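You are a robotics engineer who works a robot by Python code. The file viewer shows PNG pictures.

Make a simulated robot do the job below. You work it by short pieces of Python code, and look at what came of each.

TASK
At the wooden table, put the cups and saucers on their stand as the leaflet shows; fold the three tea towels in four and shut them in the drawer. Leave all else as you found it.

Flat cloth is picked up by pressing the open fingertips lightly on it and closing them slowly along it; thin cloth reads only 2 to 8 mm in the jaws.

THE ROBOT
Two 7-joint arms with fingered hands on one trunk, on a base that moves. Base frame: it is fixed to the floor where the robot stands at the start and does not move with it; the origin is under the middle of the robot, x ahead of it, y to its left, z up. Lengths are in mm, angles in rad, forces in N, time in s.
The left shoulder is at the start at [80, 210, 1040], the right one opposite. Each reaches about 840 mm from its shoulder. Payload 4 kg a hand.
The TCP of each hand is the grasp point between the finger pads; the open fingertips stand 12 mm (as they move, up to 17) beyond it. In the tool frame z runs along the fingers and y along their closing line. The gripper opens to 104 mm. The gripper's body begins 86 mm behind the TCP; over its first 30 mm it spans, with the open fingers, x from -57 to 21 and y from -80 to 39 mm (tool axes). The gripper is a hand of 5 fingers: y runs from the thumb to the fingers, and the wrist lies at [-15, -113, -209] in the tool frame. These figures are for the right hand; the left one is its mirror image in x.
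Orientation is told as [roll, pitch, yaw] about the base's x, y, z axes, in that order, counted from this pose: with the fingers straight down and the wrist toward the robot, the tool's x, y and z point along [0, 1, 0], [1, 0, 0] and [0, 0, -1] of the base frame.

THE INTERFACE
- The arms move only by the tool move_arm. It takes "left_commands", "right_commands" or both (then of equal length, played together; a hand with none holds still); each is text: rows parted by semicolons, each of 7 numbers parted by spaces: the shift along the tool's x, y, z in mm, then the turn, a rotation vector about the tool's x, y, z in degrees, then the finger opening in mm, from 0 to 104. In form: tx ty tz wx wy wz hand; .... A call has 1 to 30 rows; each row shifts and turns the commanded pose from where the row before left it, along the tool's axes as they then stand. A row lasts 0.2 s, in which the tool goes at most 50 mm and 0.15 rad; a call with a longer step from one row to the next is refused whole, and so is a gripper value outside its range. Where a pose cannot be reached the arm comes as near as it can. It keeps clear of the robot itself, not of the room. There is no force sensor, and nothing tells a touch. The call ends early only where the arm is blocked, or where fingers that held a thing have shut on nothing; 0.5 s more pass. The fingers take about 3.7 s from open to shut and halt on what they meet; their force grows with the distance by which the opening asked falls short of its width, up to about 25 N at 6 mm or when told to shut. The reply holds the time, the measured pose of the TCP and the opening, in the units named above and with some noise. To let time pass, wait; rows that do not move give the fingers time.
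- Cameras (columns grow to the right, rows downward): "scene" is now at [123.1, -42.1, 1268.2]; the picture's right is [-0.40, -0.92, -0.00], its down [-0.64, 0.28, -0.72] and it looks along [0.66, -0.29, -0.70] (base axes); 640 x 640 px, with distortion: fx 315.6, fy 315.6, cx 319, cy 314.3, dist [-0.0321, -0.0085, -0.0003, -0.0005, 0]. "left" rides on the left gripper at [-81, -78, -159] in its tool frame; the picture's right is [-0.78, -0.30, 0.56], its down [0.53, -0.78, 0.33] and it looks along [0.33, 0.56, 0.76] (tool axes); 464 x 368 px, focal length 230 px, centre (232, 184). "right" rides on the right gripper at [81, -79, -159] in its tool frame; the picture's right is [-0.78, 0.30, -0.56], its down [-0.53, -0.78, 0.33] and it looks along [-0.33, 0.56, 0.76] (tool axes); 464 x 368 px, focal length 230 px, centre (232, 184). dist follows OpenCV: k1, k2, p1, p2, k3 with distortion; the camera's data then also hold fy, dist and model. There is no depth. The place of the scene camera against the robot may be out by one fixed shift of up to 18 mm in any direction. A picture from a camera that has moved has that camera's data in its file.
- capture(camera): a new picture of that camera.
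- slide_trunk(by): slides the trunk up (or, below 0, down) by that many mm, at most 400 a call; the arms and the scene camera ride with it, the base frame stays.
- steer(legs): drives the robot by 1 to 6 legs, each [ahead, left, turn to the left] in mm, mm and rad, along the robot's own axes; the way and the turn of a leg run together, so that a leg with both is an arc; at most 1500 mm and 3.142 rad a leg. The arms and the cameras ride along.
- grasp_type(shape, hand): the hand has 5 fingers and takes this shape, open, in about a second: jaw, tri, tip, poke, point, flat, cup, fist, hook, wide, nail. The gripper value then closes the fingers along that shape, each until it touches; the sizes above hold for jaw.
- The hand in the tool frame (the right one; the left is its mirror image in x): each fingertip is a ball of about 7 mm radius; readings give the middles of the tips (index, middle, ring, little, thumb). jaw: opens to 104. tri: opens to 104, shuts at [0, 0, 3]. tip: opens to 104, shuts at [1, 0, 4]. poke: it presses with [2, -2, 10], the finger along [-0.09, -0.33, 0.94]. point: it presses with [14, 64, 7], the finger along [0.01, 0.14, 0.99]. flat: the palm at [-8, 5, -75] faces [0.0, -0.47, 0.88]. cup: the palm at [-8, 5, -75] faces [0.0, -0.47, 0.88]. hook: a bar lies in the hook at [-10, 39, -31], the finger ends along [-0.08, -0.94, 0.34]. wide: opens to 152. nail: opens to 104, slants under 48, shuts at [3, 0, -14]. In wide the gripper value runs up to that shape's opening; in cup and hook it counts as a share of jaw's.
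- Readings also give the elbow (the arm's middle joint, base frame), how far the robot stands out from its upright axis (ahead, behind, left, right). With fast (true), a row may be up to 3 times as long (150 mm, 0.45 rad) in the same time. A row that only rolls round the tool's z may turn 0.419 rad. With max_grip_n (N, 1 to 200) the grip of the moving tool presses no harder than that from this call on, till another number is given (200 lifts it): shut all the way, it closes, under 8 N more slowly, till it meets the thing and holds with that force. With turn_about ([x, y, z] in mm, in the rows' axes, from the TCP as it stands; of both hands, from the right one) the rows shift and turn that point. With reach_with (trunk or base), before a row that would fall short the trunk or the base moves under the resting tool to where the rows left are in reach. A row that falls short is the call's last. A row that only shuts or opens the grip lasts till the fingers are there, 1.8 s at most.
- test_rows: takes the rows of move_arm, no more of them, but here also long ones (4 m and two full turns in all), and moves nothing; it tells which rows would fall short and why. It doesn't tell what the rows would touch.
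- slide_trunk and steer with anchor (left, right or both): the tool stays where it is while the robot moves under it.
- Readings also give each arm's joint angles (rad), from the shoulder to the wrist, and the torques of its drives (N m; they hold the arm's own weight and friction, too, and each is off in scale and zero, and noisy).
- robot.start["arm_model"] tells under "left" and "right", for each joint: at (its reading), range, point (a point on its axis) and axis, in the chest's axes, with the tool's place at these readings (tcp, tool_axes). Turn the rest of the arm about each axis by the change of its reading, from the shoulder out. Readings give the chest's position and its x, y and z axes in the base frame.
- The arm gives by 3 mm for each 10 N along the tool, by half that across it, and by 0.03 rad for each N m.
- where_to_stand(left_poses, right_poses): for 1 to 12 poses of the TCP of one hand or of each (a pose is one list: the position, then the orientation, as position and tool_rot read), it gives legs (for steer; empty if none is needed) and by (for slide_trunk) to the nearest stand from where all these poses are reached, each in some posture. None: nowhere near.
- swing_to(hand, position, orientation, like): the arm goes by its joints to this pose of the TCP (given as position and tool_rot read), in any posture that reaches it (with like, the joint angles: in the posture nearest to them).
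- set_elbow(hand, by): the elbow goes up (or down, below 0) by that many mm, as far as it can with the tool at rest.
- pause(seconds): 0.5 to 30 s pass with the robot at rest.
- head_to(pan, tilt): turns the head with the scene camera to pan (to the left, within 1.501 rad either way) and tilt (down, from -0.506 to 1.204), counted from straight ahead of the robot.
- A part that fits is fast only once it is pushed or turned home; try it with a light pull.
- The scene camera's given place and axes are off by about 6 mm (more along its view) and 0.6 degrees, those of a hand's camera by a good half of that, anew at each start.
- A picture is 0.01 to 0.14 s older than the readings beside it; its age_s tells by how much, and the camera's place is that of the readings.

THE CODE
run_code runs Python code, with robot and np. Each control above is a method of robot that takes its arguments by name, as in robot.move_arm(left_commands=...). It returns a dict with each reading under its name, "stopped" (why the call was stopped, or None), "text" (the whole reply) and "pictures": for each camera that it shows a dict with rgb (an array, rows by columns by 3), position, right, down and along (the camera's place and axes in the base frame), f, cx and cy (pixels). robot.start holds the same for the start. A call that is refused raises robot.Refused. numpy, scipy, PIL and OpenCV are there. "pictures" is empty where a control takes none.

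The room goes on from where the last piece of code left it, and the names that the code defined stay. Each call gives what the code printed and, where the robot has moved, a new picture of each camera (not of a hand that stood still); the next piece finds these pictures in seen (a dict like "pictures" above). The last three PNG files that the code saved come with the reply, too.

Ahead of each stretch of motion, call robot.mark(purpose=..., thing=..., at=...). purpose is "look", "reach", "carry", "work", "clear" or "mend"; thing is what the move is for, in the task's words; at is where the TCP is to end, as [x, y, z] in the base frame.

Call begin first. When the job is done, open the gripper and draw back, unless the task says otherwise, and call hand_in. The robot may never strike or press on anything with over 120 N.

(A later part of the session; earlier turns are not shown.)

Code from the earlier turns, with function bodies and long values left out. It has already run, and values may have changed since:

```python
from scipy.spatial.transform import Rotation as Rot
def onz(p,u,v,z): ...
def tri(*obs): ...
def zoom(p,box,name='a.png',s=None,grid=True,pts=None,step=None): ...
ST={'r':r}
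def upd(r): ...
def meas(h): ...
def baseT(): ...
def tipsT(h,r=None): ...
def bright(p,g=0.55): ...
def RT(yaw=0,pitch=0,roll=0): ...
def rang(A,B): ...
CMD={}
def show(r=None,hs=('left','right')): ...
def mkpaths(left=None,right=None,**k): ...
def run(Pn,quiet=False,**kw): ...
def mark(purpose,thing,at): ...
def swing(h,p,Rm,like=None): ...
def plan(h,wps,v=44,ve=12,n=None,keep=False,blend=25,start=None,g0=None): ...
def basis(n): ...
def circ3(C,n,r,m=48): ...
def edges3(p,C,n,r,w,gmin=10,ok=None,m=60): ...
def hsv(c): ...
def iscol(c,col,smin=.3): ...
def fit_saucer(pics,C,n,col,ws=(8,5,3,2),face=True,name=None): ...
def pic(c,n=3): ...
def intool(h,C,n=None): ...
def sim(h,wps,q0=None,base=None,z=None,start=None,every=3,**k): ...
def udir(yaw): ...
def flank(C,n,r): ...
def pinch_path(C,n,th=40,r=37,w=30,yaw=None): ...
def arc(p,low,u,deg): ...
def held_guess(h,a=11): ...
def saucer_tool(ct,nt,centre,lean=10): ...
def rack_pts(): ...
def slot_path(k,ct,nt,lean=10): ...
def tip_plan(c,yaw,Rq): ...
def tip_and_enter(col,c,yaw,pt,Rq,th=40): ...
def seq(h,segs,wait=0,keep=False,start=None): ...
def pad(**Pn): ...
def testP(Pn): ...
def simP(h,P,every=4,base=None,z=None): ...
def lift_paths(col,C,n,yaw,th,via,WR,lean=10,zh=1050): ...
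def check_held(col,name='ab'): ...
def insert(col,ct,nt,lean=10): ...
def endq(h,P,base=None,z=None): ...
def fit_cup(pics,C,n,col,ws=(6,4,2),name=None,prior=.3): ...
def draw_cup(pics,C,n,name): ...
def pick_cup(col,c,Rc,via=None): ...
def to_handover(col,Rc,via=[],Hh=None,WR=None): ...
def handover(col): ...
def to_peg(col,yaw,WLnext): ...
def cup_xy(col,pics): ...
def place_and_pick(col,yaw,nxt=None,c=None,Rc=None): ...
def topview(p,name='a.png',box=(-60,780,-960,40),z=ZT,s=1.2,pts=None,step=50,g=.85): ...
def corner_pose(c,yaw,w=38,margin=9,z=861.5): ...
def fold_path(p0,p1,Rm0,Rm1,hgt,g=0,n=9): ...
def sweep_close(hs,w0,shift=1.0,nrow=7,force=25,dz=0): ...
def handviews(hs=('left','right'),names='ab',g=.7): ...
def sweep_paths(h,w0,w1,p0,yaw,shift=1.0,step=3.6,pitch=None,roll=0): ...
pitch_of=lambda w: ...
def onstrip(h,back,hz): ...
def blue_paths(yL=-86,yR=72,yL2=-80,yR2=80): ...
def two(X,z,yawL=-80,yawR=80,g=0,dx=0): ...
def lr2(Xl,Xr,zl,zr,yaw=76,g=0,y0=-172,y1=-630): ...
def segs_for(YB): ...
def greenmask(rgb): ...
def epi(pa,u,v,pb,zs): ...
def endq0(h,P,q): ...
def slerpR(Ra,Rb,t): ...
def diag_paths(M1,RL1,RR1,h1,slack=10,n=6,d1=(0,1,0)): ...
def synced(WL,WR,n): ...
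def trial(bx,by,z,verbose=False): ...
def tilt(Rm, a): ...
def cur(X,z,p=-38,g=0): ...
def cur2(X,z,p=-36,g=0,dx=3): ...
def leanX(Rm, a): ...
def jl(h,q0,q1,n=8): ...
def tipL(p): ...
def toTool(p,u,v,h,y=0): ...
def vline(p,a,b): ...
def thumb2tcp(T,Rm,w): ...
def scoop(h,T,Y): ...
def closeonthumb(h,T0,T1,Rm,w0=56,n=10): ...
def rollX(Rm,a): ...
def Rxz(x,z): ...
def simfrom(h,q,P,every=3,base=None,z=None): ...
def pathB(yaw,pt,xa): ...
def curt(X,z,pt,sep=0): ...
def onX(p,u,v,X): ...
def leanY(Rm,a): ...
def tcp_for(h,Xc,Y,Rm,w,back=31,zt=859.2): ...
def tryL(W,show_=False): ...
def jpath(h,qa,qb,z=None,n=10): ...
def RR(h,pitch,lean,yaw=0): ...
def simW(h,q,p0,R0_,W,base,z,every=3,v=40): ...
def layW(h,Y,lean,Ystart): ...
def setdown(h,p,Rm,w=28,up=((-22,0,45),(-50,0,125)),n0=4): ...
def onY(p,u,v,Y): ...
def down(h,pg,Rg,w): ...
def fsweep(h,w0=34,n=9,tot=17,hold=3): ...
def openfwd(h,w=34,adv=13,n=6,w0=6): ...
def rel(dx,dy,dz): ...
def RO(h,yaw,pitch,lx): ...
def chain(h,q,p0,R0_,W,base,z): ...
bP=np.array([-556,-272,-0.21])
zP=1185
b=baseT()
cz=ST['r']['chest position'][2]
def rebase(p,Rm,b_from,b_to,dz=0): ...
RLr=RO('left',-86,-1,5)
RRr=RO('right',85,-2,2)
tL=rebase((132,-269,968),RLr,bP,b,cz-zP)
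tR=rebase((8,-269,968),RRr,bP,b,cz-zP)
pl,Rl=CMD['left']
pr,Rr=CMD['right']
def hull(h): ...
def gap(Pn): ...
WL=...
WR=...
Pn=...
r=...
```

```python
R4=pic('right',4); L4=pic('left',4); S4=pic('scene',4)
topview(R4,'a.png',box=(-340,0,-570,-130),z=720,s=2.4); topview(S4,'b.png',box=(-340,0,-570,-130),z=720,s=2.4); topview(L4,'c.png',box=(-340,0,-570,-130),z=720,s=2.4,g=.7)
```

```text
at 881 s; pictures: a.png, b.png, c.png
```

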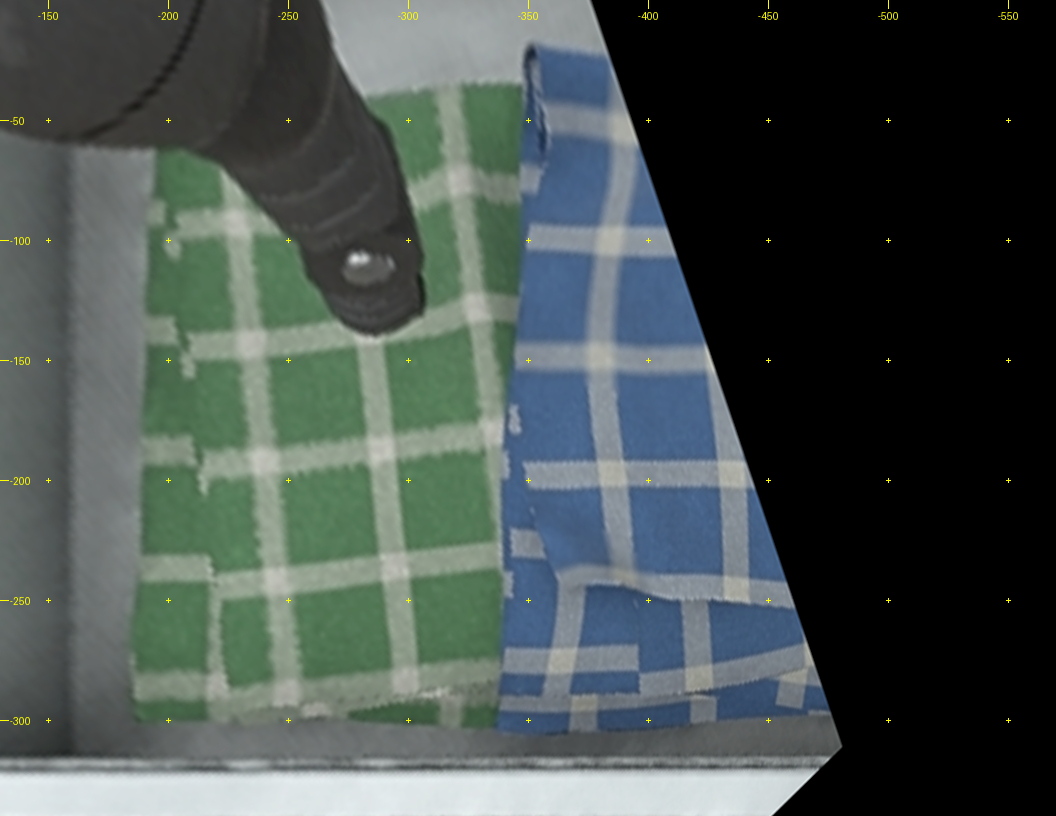

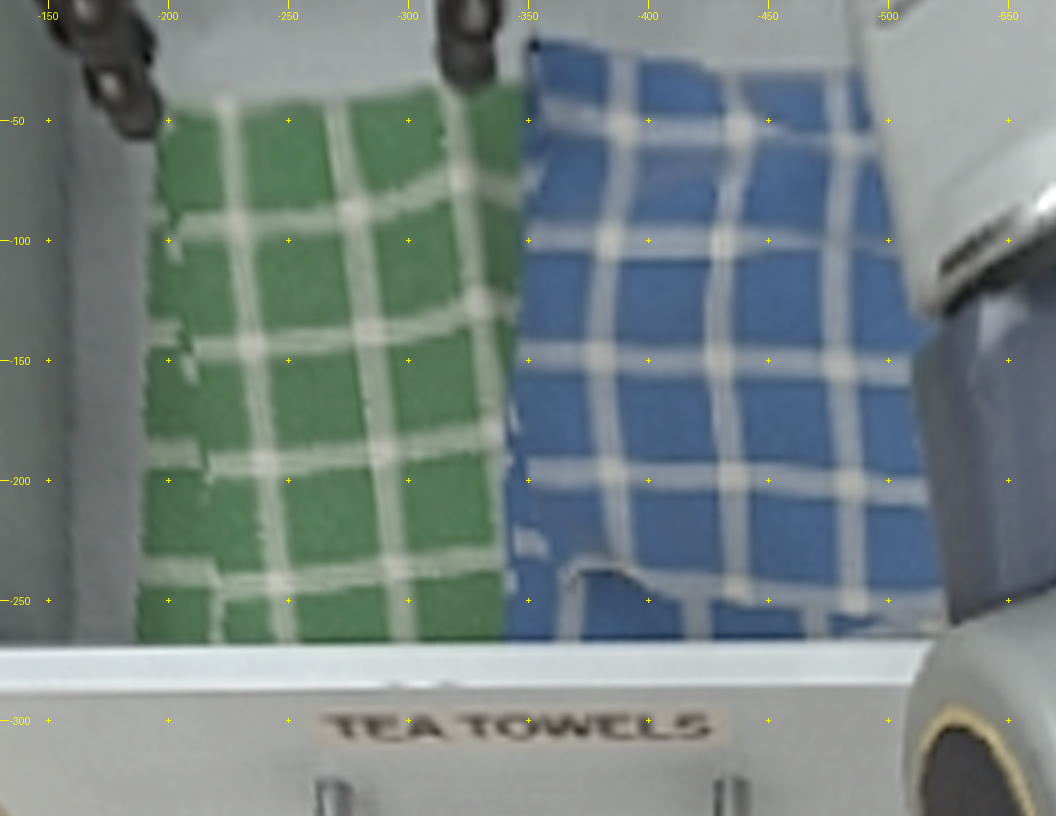

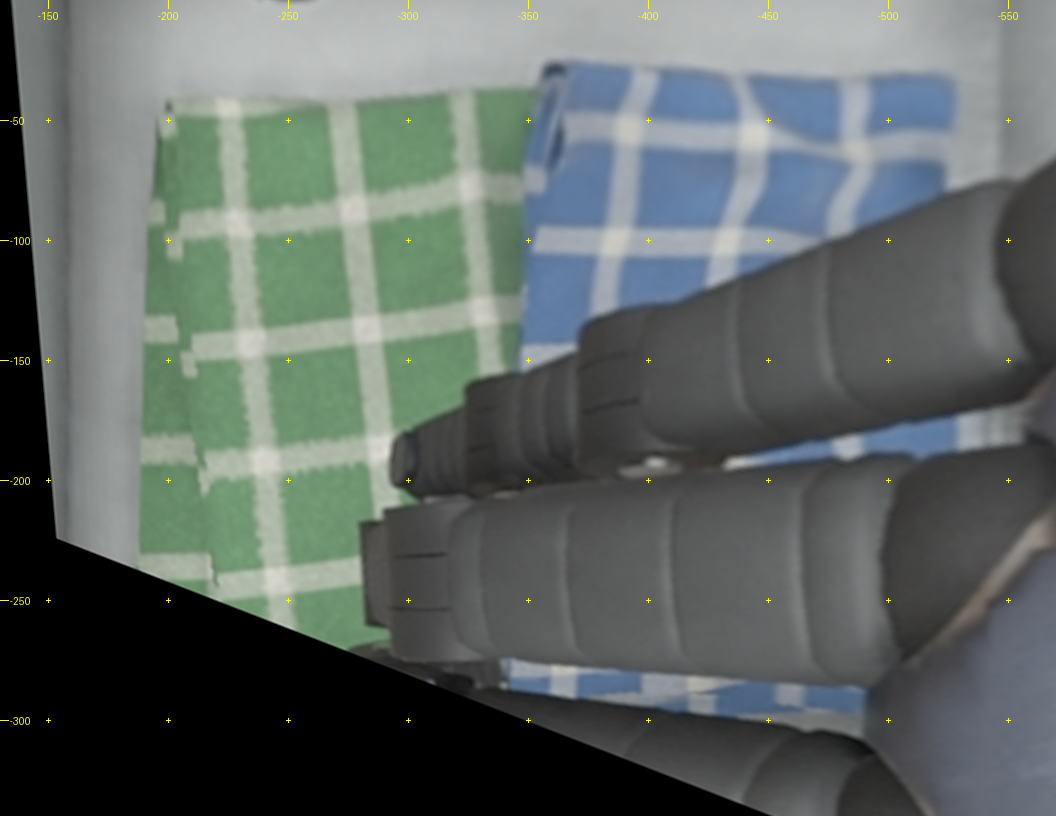

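```python
R4=pic('right',8); S4=pic('scene',8)
zoom(bright(R4,.65),(40,230,200,368),'a.png',s=7); zoom(bright(S4,.65),(270,380,360,430),'b.png',s=12)
```

```text
at 881 s; pictures: a.png, b.png
```

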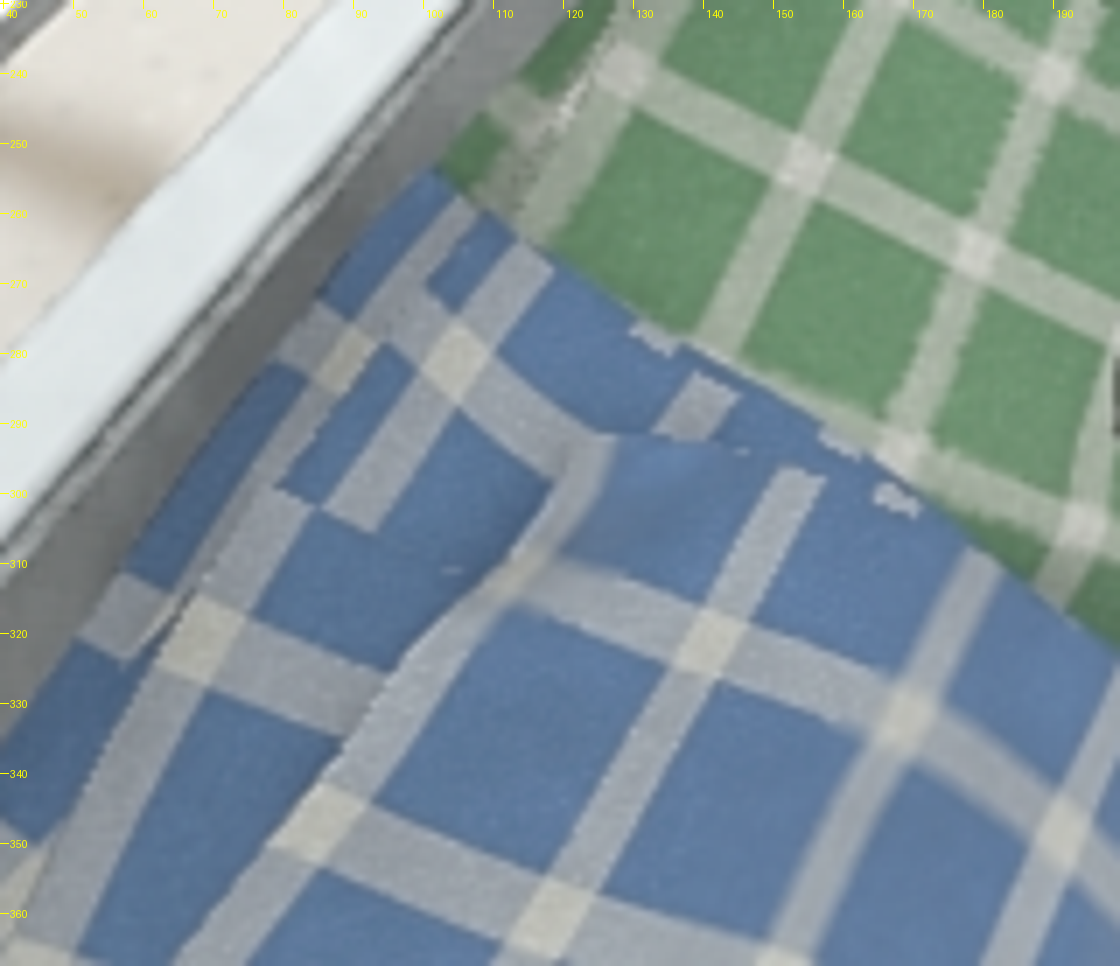

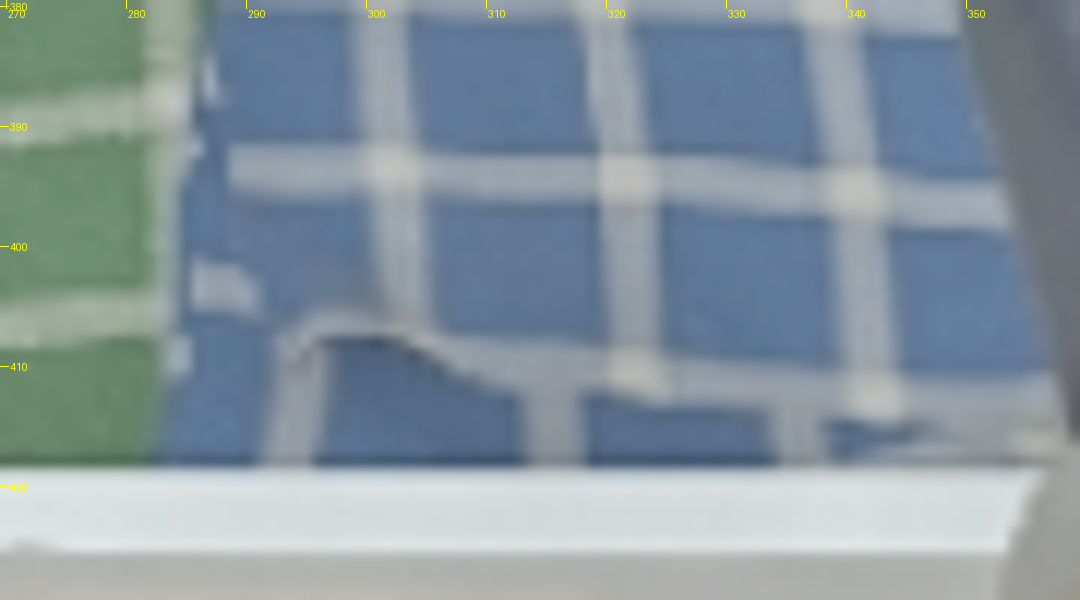

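```python
for nm,a,b in (('hem s1',(113,312),(303,407.3)),('corner',(122,294),(294,408.3)),('hem s2',(85,347),(322.5,411)),('r4 s1',(141,321),(302,393.7)),('r4 s2',(118,360),(321.7,394.3)),('r4 edge',(154,297),(288.8,393.5)),('L3 stripe',(139,287),(287.5,403)),('r3 s1',(168,332),(300.5,379))):
    print(nm,tri((R4,*a),(S4,*b)))
print('lower', [onz(R4,u,v,720).round() for u,v in ((104,282),(88,281),(68,321),(101,253))])
print(R4['position'].round(),S4['position'].round())
```

```text
hem s1 (array([-242.4, -390.3,  729.2]), [1.2, 1.2])
corner (array([-246. , -367.8,  730.1]), [0.5, 0.5])
hem s2 (array([-245.3, -437.1,  717.8]), [0.0, 0.0])
r4 s1 (array([-198. , -384.6,  721.5]), [0.1, 0.1])
r4 s2 (array([-198.3, -434.9,  719.7]), [0.4, 0.4])
r4 edge (array([-200.4, -350.6,  725.6]), [0.4, 0.4])
L3 stripe (array([-229.8, -349.8,  727.9]), [0.3, 0.3])
r3 s1 (array([-149.4, -379.2,  718.2]), [0.9, 0.9])
lower [array([-275., -366.,  720.]), array([-294., -374.,  720.]), array([-283., -421.,  720.]), array([-304., -336.,  720.])]
[-328. -406. 1119.] [-665. -424. 1414.]
at 881 s; pictures: none, as the robot has not moved
```

```python
Rm_=RT(10,2.3); wm=38
pM=np.array([-243,-389,730.5])
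W=[((-250,-360,915),RT(60,0),wm),((-243,-385,830),RT(20,2),wm),(pM+[3,0,35],Rm_,wm)]
P=plan('right',W,v=44,ve=8); print(endq('right',P))
Pd=P+plan('right',[(pM,Rm_,wm),(pM+[-20,0,8],Rm_,wm)],start=P[-1][:2],g0=wm,n=4)[1:]
pL=meas('left'); print(gap(dict(left=[(pL[0],pL[1],0)]*len(P),right=P)))
if testP({'right':Pd}):
    mark('mend','blue tea towel',pM); r=run({'right':P})
    R5=pic('right',6); L5=pic('left',6); S5=pic('scene',4)
    zoom(bright(R5,.65),(100,170,300,368),'a.png',s=5); zoom(bright(L5,.65),(264,100,464,300),'b.png',s=5)
```

```text
([-0.66, 0.56, 0.21, 1.15, -0.29, -1.12, 0.32], np.float64(0.3), np.float64(0.1), np.float64(0.14), 921)
[41, 41, 42, 49, 57, 57, 47, 45, 55, 66, 80, 89, 104, 115, 122, 126]
19 rows: every row is in reach
t 884.6 stopped: None base [-794.894, -435.241, 0.003] chest z 1185.1
  right [-239.7 -389.7  766.5] rpy [ 0.1  2.2 10.2] w 38.2 jaw elbow [-606. -557.  920.] q [-0.64, 0.56, 0.18, 1.16, -0.28, -1.13, 0.33] err [ 0.3 -0.7  1. ] 0.3
at 885 s; pictures: scene, right, a.png, b.png
```

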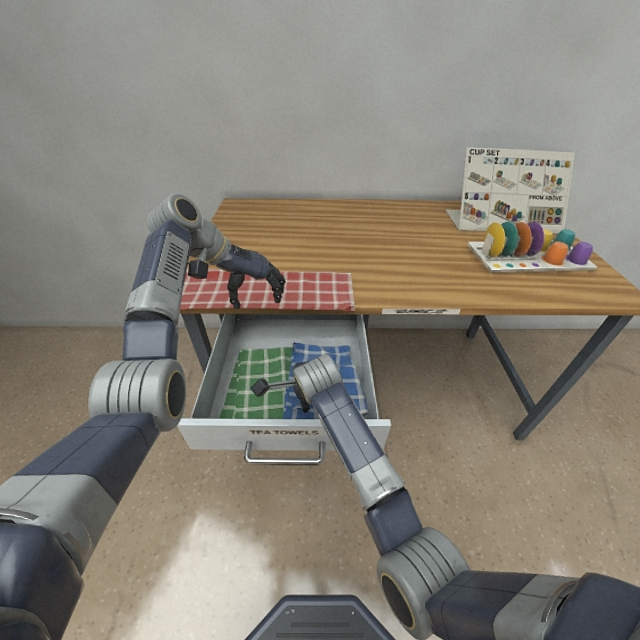

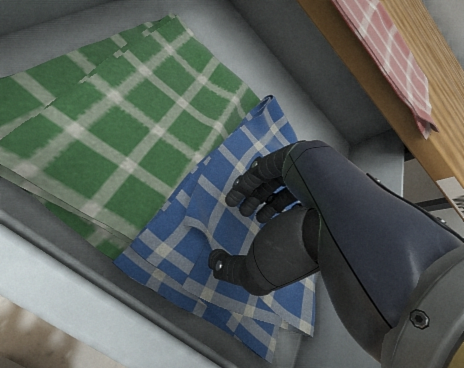

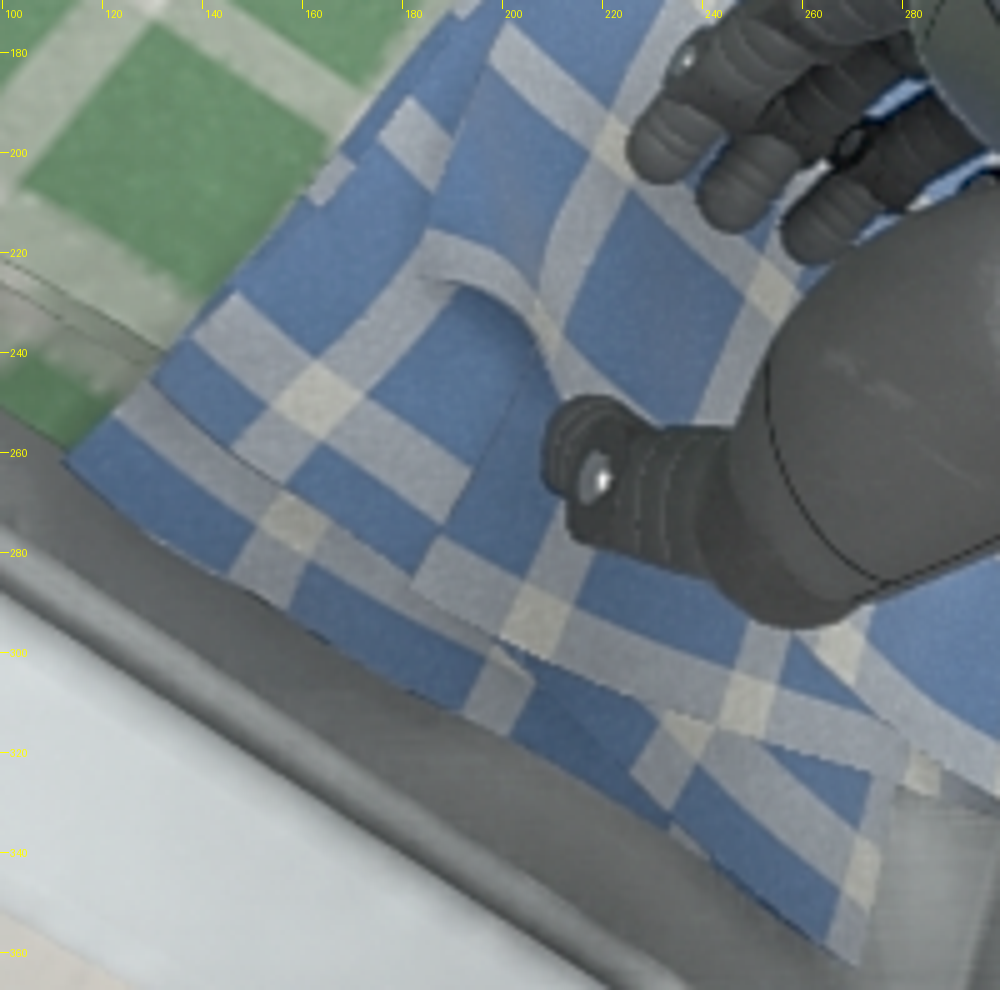

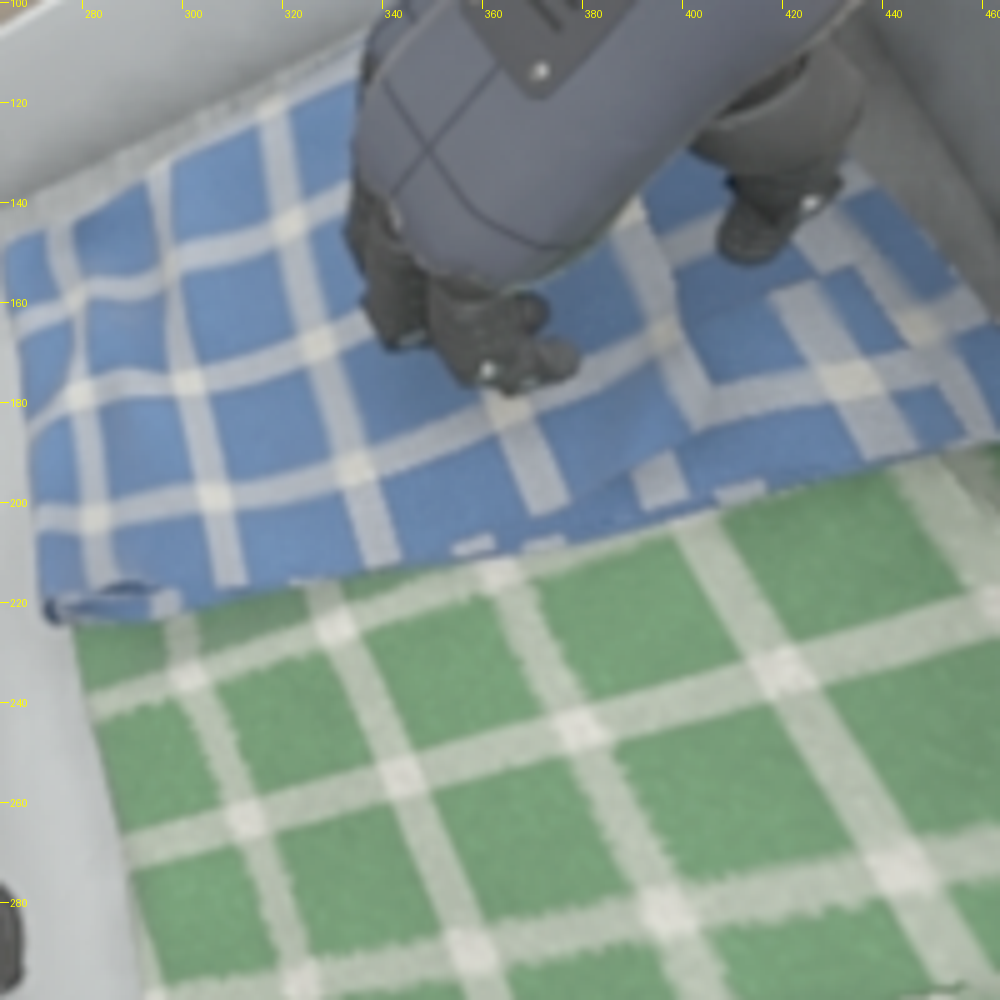

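```python
topview(R5,'a.png',box=(-325,-150,-560,-320),z=720,s=4.5,step=25,g=.65)
for nm,a,b,c in (('hem s1',(208,233),(113,312),(396,167)),('corner',(186,219),(122,294),(403,183)),('L3 x',(163,250),(104,282),(433,176)),('L4 x',(157,274),(88,281),(447,166)),('L2 x',(207,294),(68,321),None),('r4 s1',(222,198),(141,321),(365,181)),('cut',(188,275),(85,302),(427,156))):
    o=[(R5,*a),(R4,*b)]+([(L5,*c)] if c else []); print(nm,tri(*o))
```

```text
hem s1 (array([-241.2, -390.6,  727. ]), [1.4, 1.1, 0.5])
corner (array([-242.1, -366.6,  720.3]), [1.7, 1.9, 0.4])
L3 x (array([-275.5, -365.5,  719.7]), [0.1, 0.1, 0.2])
L4 x (array([-293.6, -373.8,  718.7]), [0.4, 0.3, 0.1])
L2 x (array([-283. , -421.4,  721.8]), [0.0, 0.0])
r4 s1 (array([-198.1, -384.5,  723. ]), [1.1, 0.5, 0.8])
cut (array([-279.8, -396.2,  720.1]), [0.9, 0.2, 0.9])
at 885 s; pictures: a.png
```

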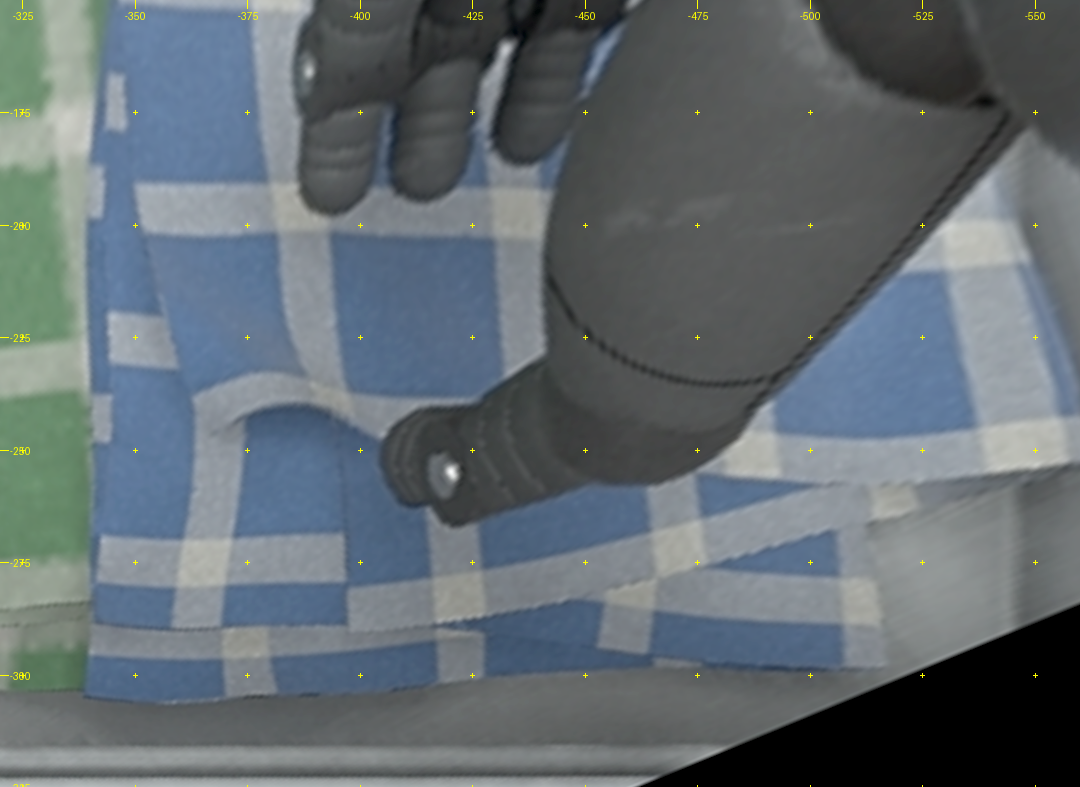

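```python
Rm_=RT(10,0.7); pM=np.array([-240,-384,730.6]); y=udir(10)
P=plan('right',[(pM+[0,0,14],Rm_,38),(pM,Rm_,38)],v=14,ve=4,blend=8); P+=[P[-1]]
r=run({'right':P}); print(tipsT('right').round(1))
R6=pic('right',4); zoom(bright(R6,.65),(130,170,330,340),'a.png',s=5)
```

```text
t 886.1 stopped: None base [-794.894, -435.241, 0.003] chest z 1185.2
  right [-239.4 -384.   732.1] rpy [-0.2  0.6  9.7] w 38.6 jaw elbow [-613. -560.  917.] q [-0.65, 0.53, 0.17, 1.07, -0.32, -1.0, 0.4] err [ 0.6 -0.   1.5] 0.4
[[-214.5 -374.1  727.9]
 [-212.2 -390.7  727.8]
 [-207.8 -406.7  730.5]
 [-203.1 -420.7  744. ]
 [-266.2 -388.7  729.3]]
at 886 s; pictures: scene, right, a.png
```

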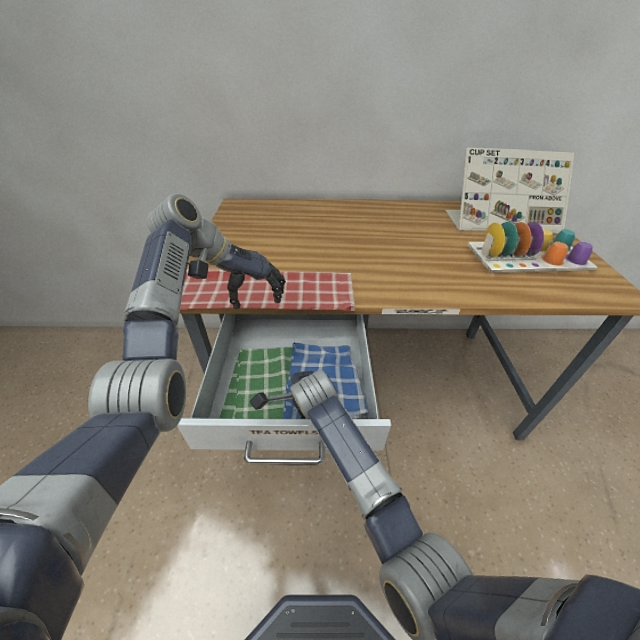

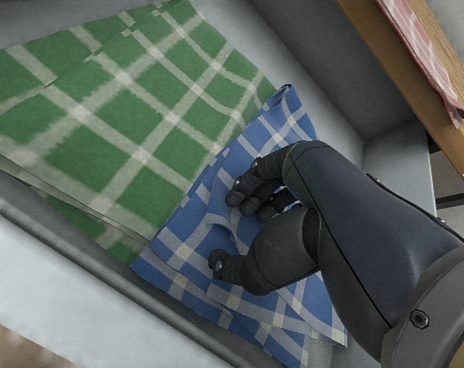

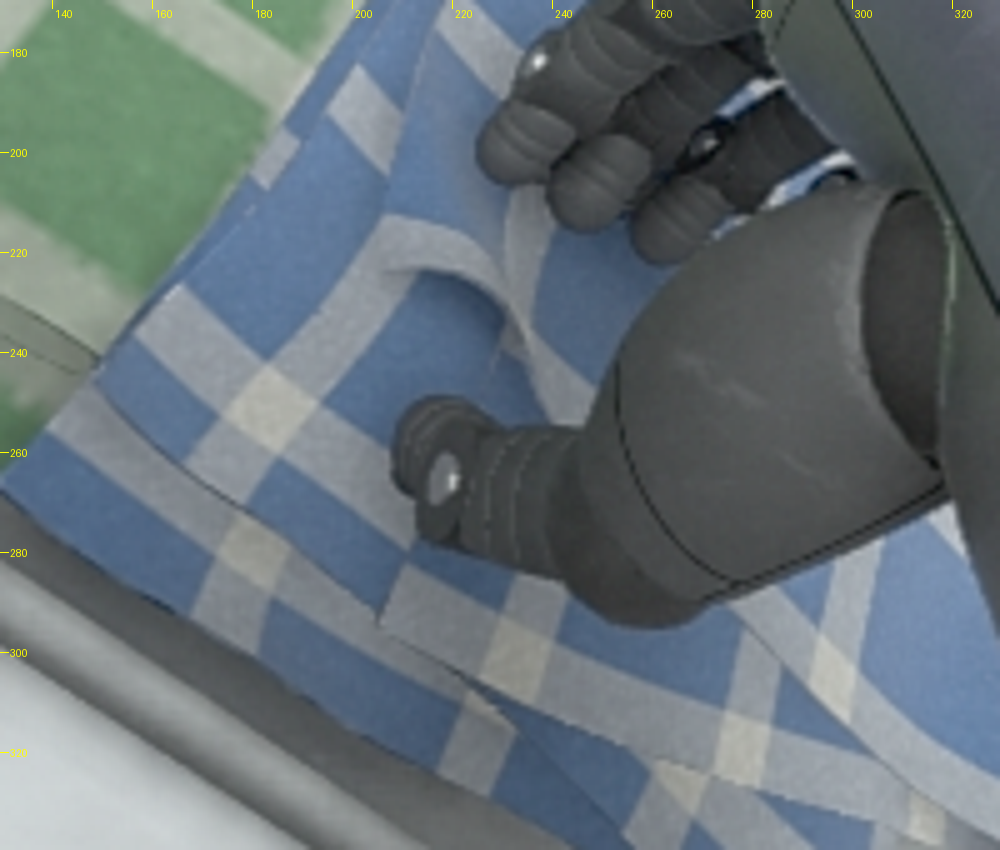

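```python
n=11; P=[(*CMD['right'],None)]+[(pM+y*17.5*min(1,i/(n-.3))+[0,0,-0.8],Rm_,38*(1-i/n)) for i in range(1,n+1)]; P+=[P[-1]]*2
r=run({'right':P},max_grip_n=15); print(tipsT('right').round(1),r['right_fingertips'])
R6=pic('right',4); zoom(bright(R6,.65),(130,170,330,340),'a.png',s=5); L6=pic('left',4); zoom(bright(L6,.65),(304,90,464,250),'b.png',s=6)
```

```text
t 889.1 stopped: None base [-794.894, -435.241, 0.003] chest z 1185.1
  right [-222.7 -381.1  731.7] rpy [-0.1  0.7  9.6] w 8.4 jaw elbow [-598. -554.  925.] q [-0.63, 0.59, 0.17, 0.98, -0.33, -0.97, 0.39] err [ 0.1 -0.1  1.9] 0.4
[[-213.4 -373.7  728.2]
 [-212.1 -389.6  728.5]
 [-211.5 -407.2  731.5]
 [-207.2 -422.2  743.2]
 [-226.8 -381.   731.6]] [[5.7, 10.4, 3.4], [-10.2, 9.1, 3.1], [-27.6, 6.7, 0.2], [-43.2, 8.3, -11.5], [0.8, -4.0, 0.1]]
at 889 s; pictures: scene, right, a.png, b.png
```

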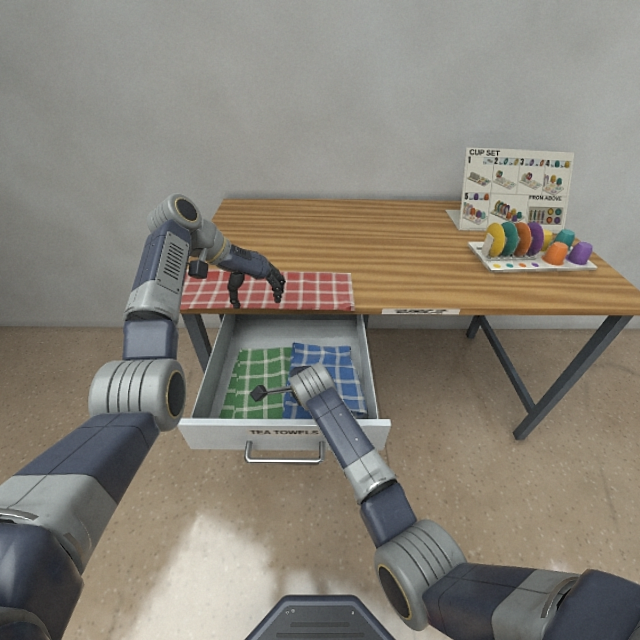

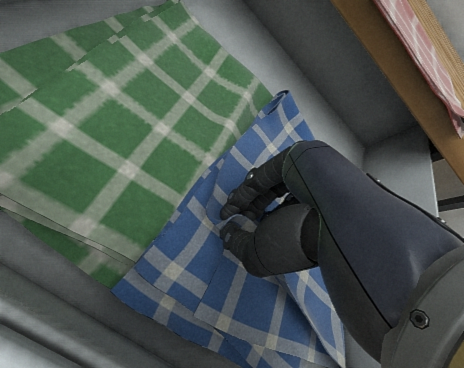

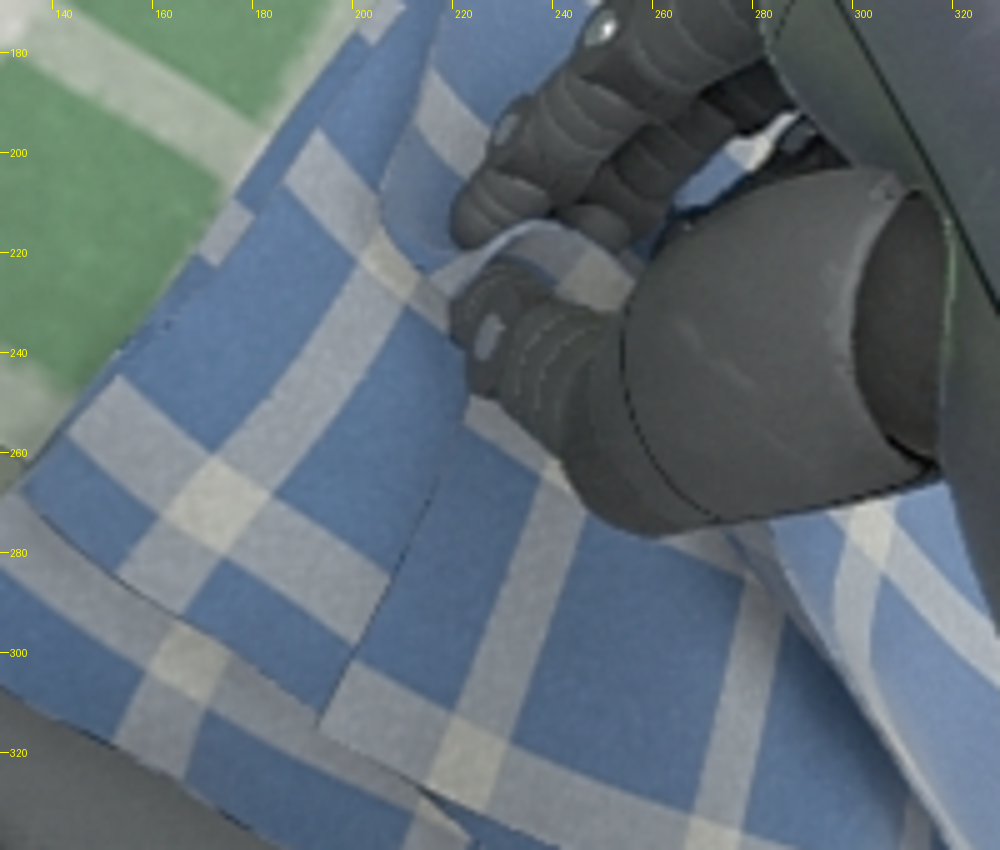

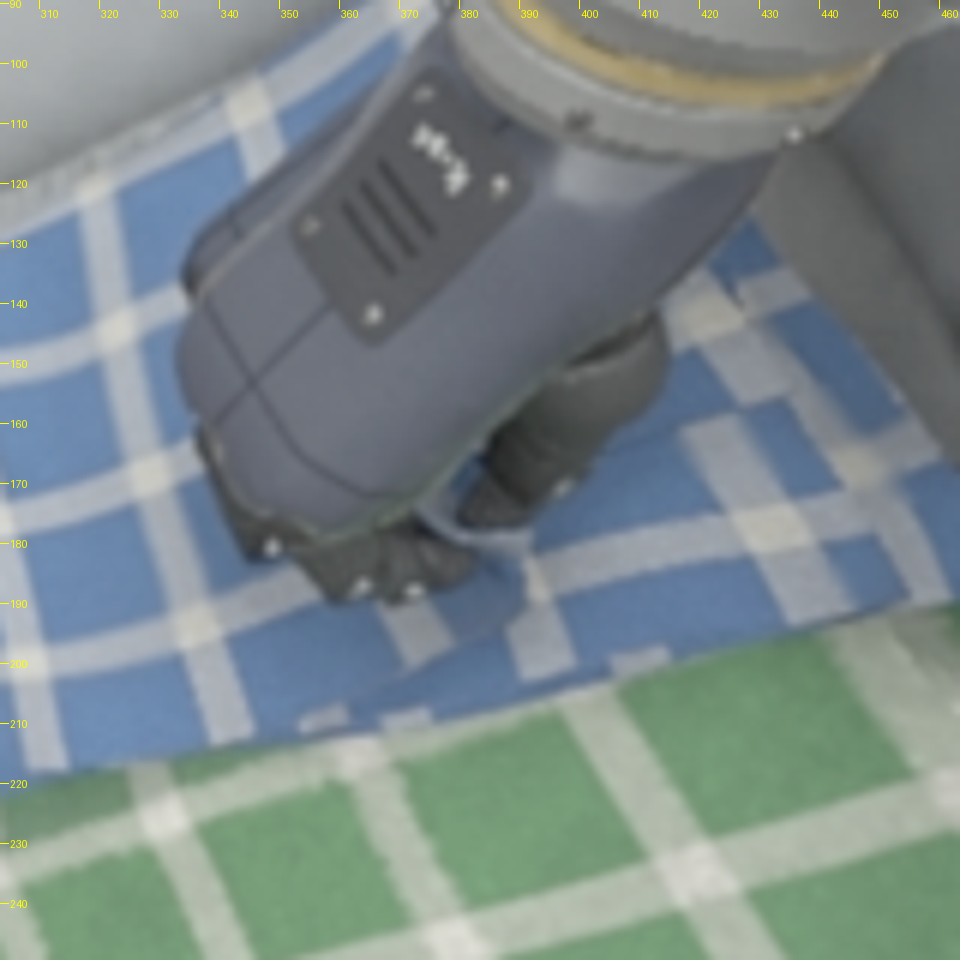

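```python
p=CMD['right'][0]
W=[(p+[-4,4,14],Rm_,0),(p+[-26,26,14],RT(10,0),0)]
P=plan('right',W,v=9,ve=4,blend=8)
mark('mend','blue tea towel',p+[-38,30,4]); r=run({'right':P})
R6=pic('right',4); L6=pic('left',4); S6=pic('scene',4)
topview(R6,'a.png',box=(-325,0,-570,-300),z=720,s=3,step=25,g=.65); topview(L6,'b.png',box=(-325,0,-570,-300),z=720,s=3,step=25,g=.65); topview(S6,'c.png',box=(-325,0,-570,-300),z=720,s=3,step=25,g=.65)
```

```text
t 890.8 stopped: None base [-794.894, -435.241, 0.003] chest z 1185.1
  right [-249.4 -354.8  742.4] rpy [-0.3  0.3 10.1] w 8.4 jaw elbow [-612. -550.  920.] q [-0.71, 0.56, 0.15, 1.07, -0.36, -1.03, 0.47] err [-0.6  0.2 -1.4] 0.4
at 891 s; pictures: scene, right, a.png, b.png, c.png
```

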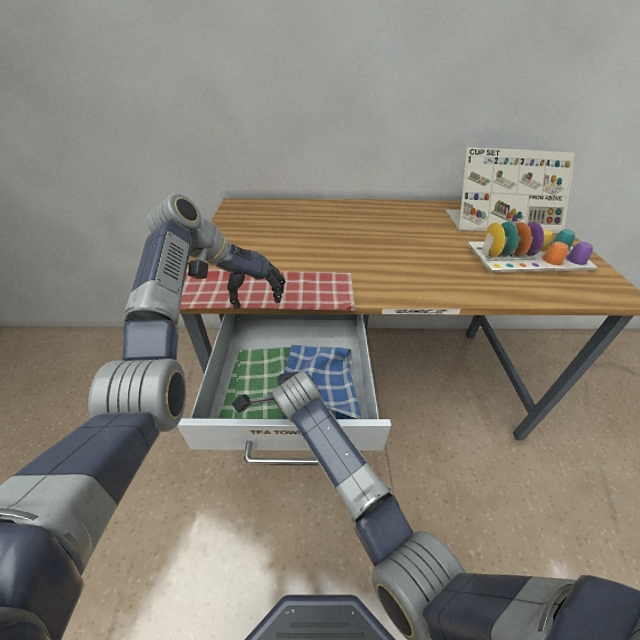

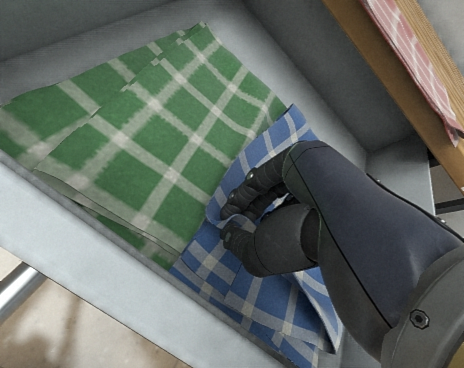

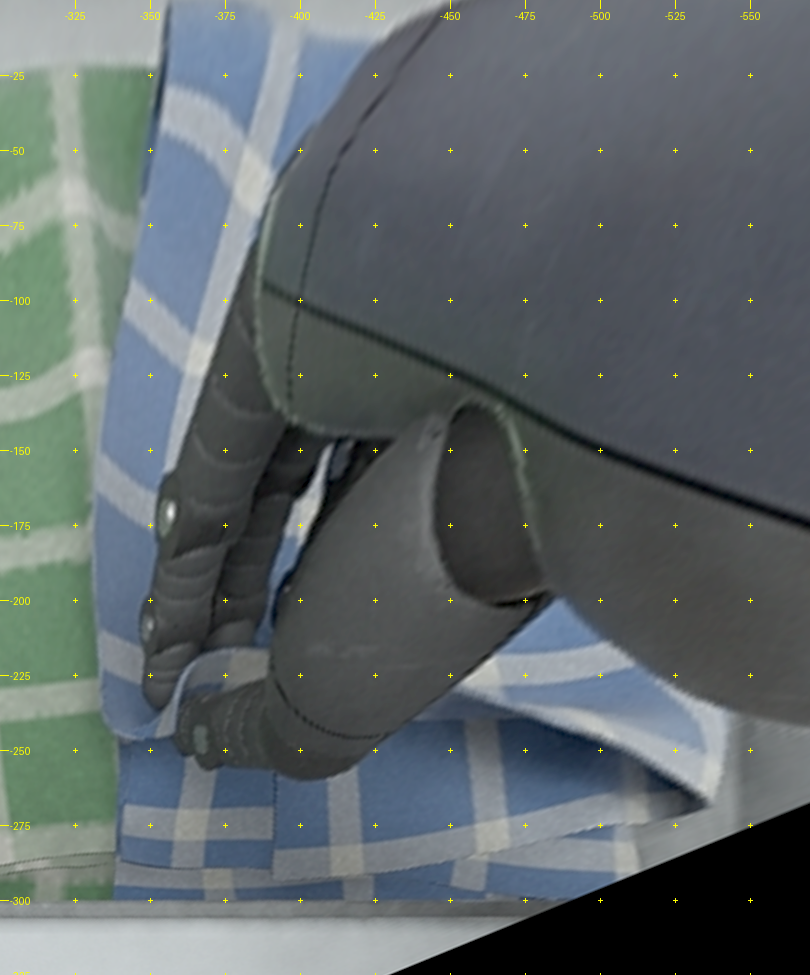

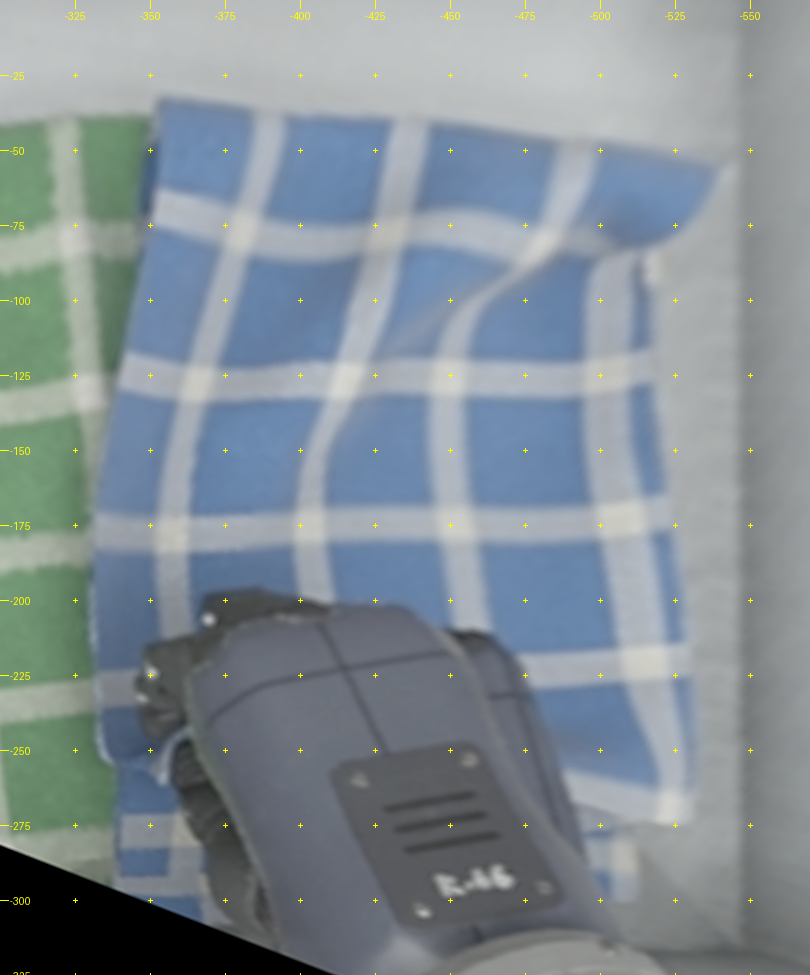

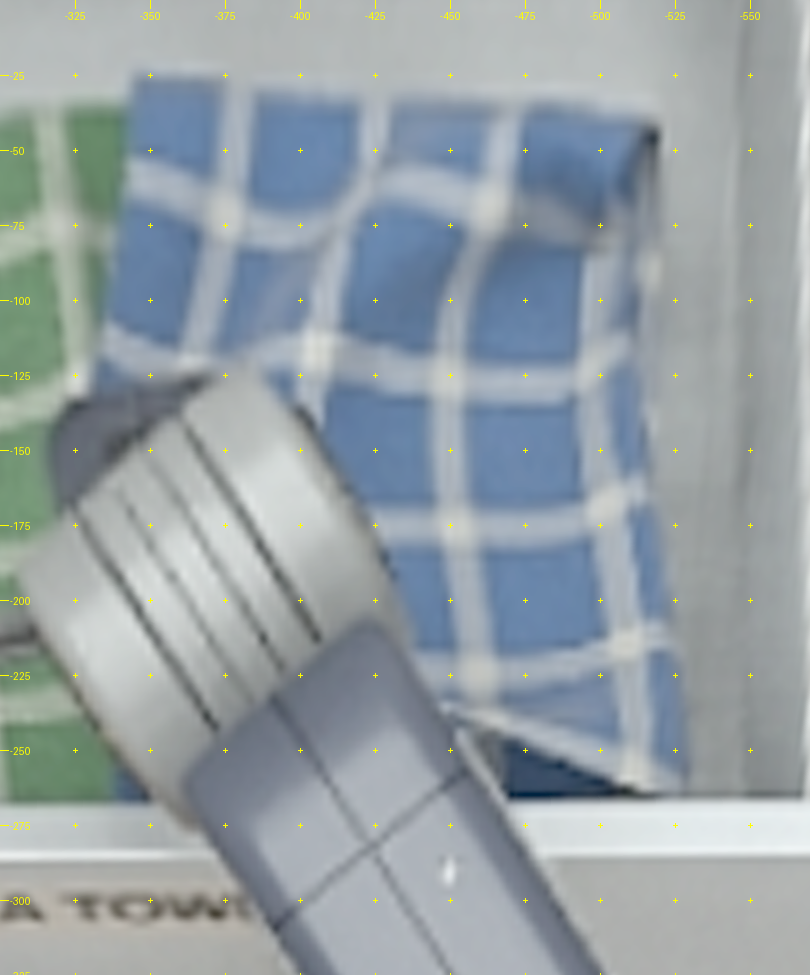

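```python
p=CMD['right'][0]; R_=RT(10,0)
P=plan('right',[((-255,-351,736),R_,0)],n=2)
P+=[(np.array([-255-4.5*i/5,-351.5,736]),R_,8+18*i/5) for i in range(1,6)]; P+=[P[-1]]
P+=plan('right',[((-258,-351,775),R_,26)],start=P[-1][:2],g0=26,v=16,ve=6)[1:]
r=run({'right':P})
R6=pic('right',4); L6=pic('left',4); S6=pic('scene',4)
topview(R6,'a.png',box=(-325,0,-570,-300),z=720,s=3,step=25,g=.65); topview(L6,'b.png',box=(-325,0,-570,-300),z=720,s=3,step=25,g=.65)
```

```text
t 894.0 stopped: None base [-794.894, -435.241, 0.003] chest z 1185.2
  right [-257.7 -350.9  774.7] rpy [ 0.1 -0.2 10.1] w 25.8 jaw elbow [-617. -547.  920.] q [-0.75, 0.55, 0.18, 1.18, -0.36, -1.12, 0.45] err [ 0.3  0.1 -0.3] 0.2
at 894 s; pictures: scene, right, a.png, b.png
```

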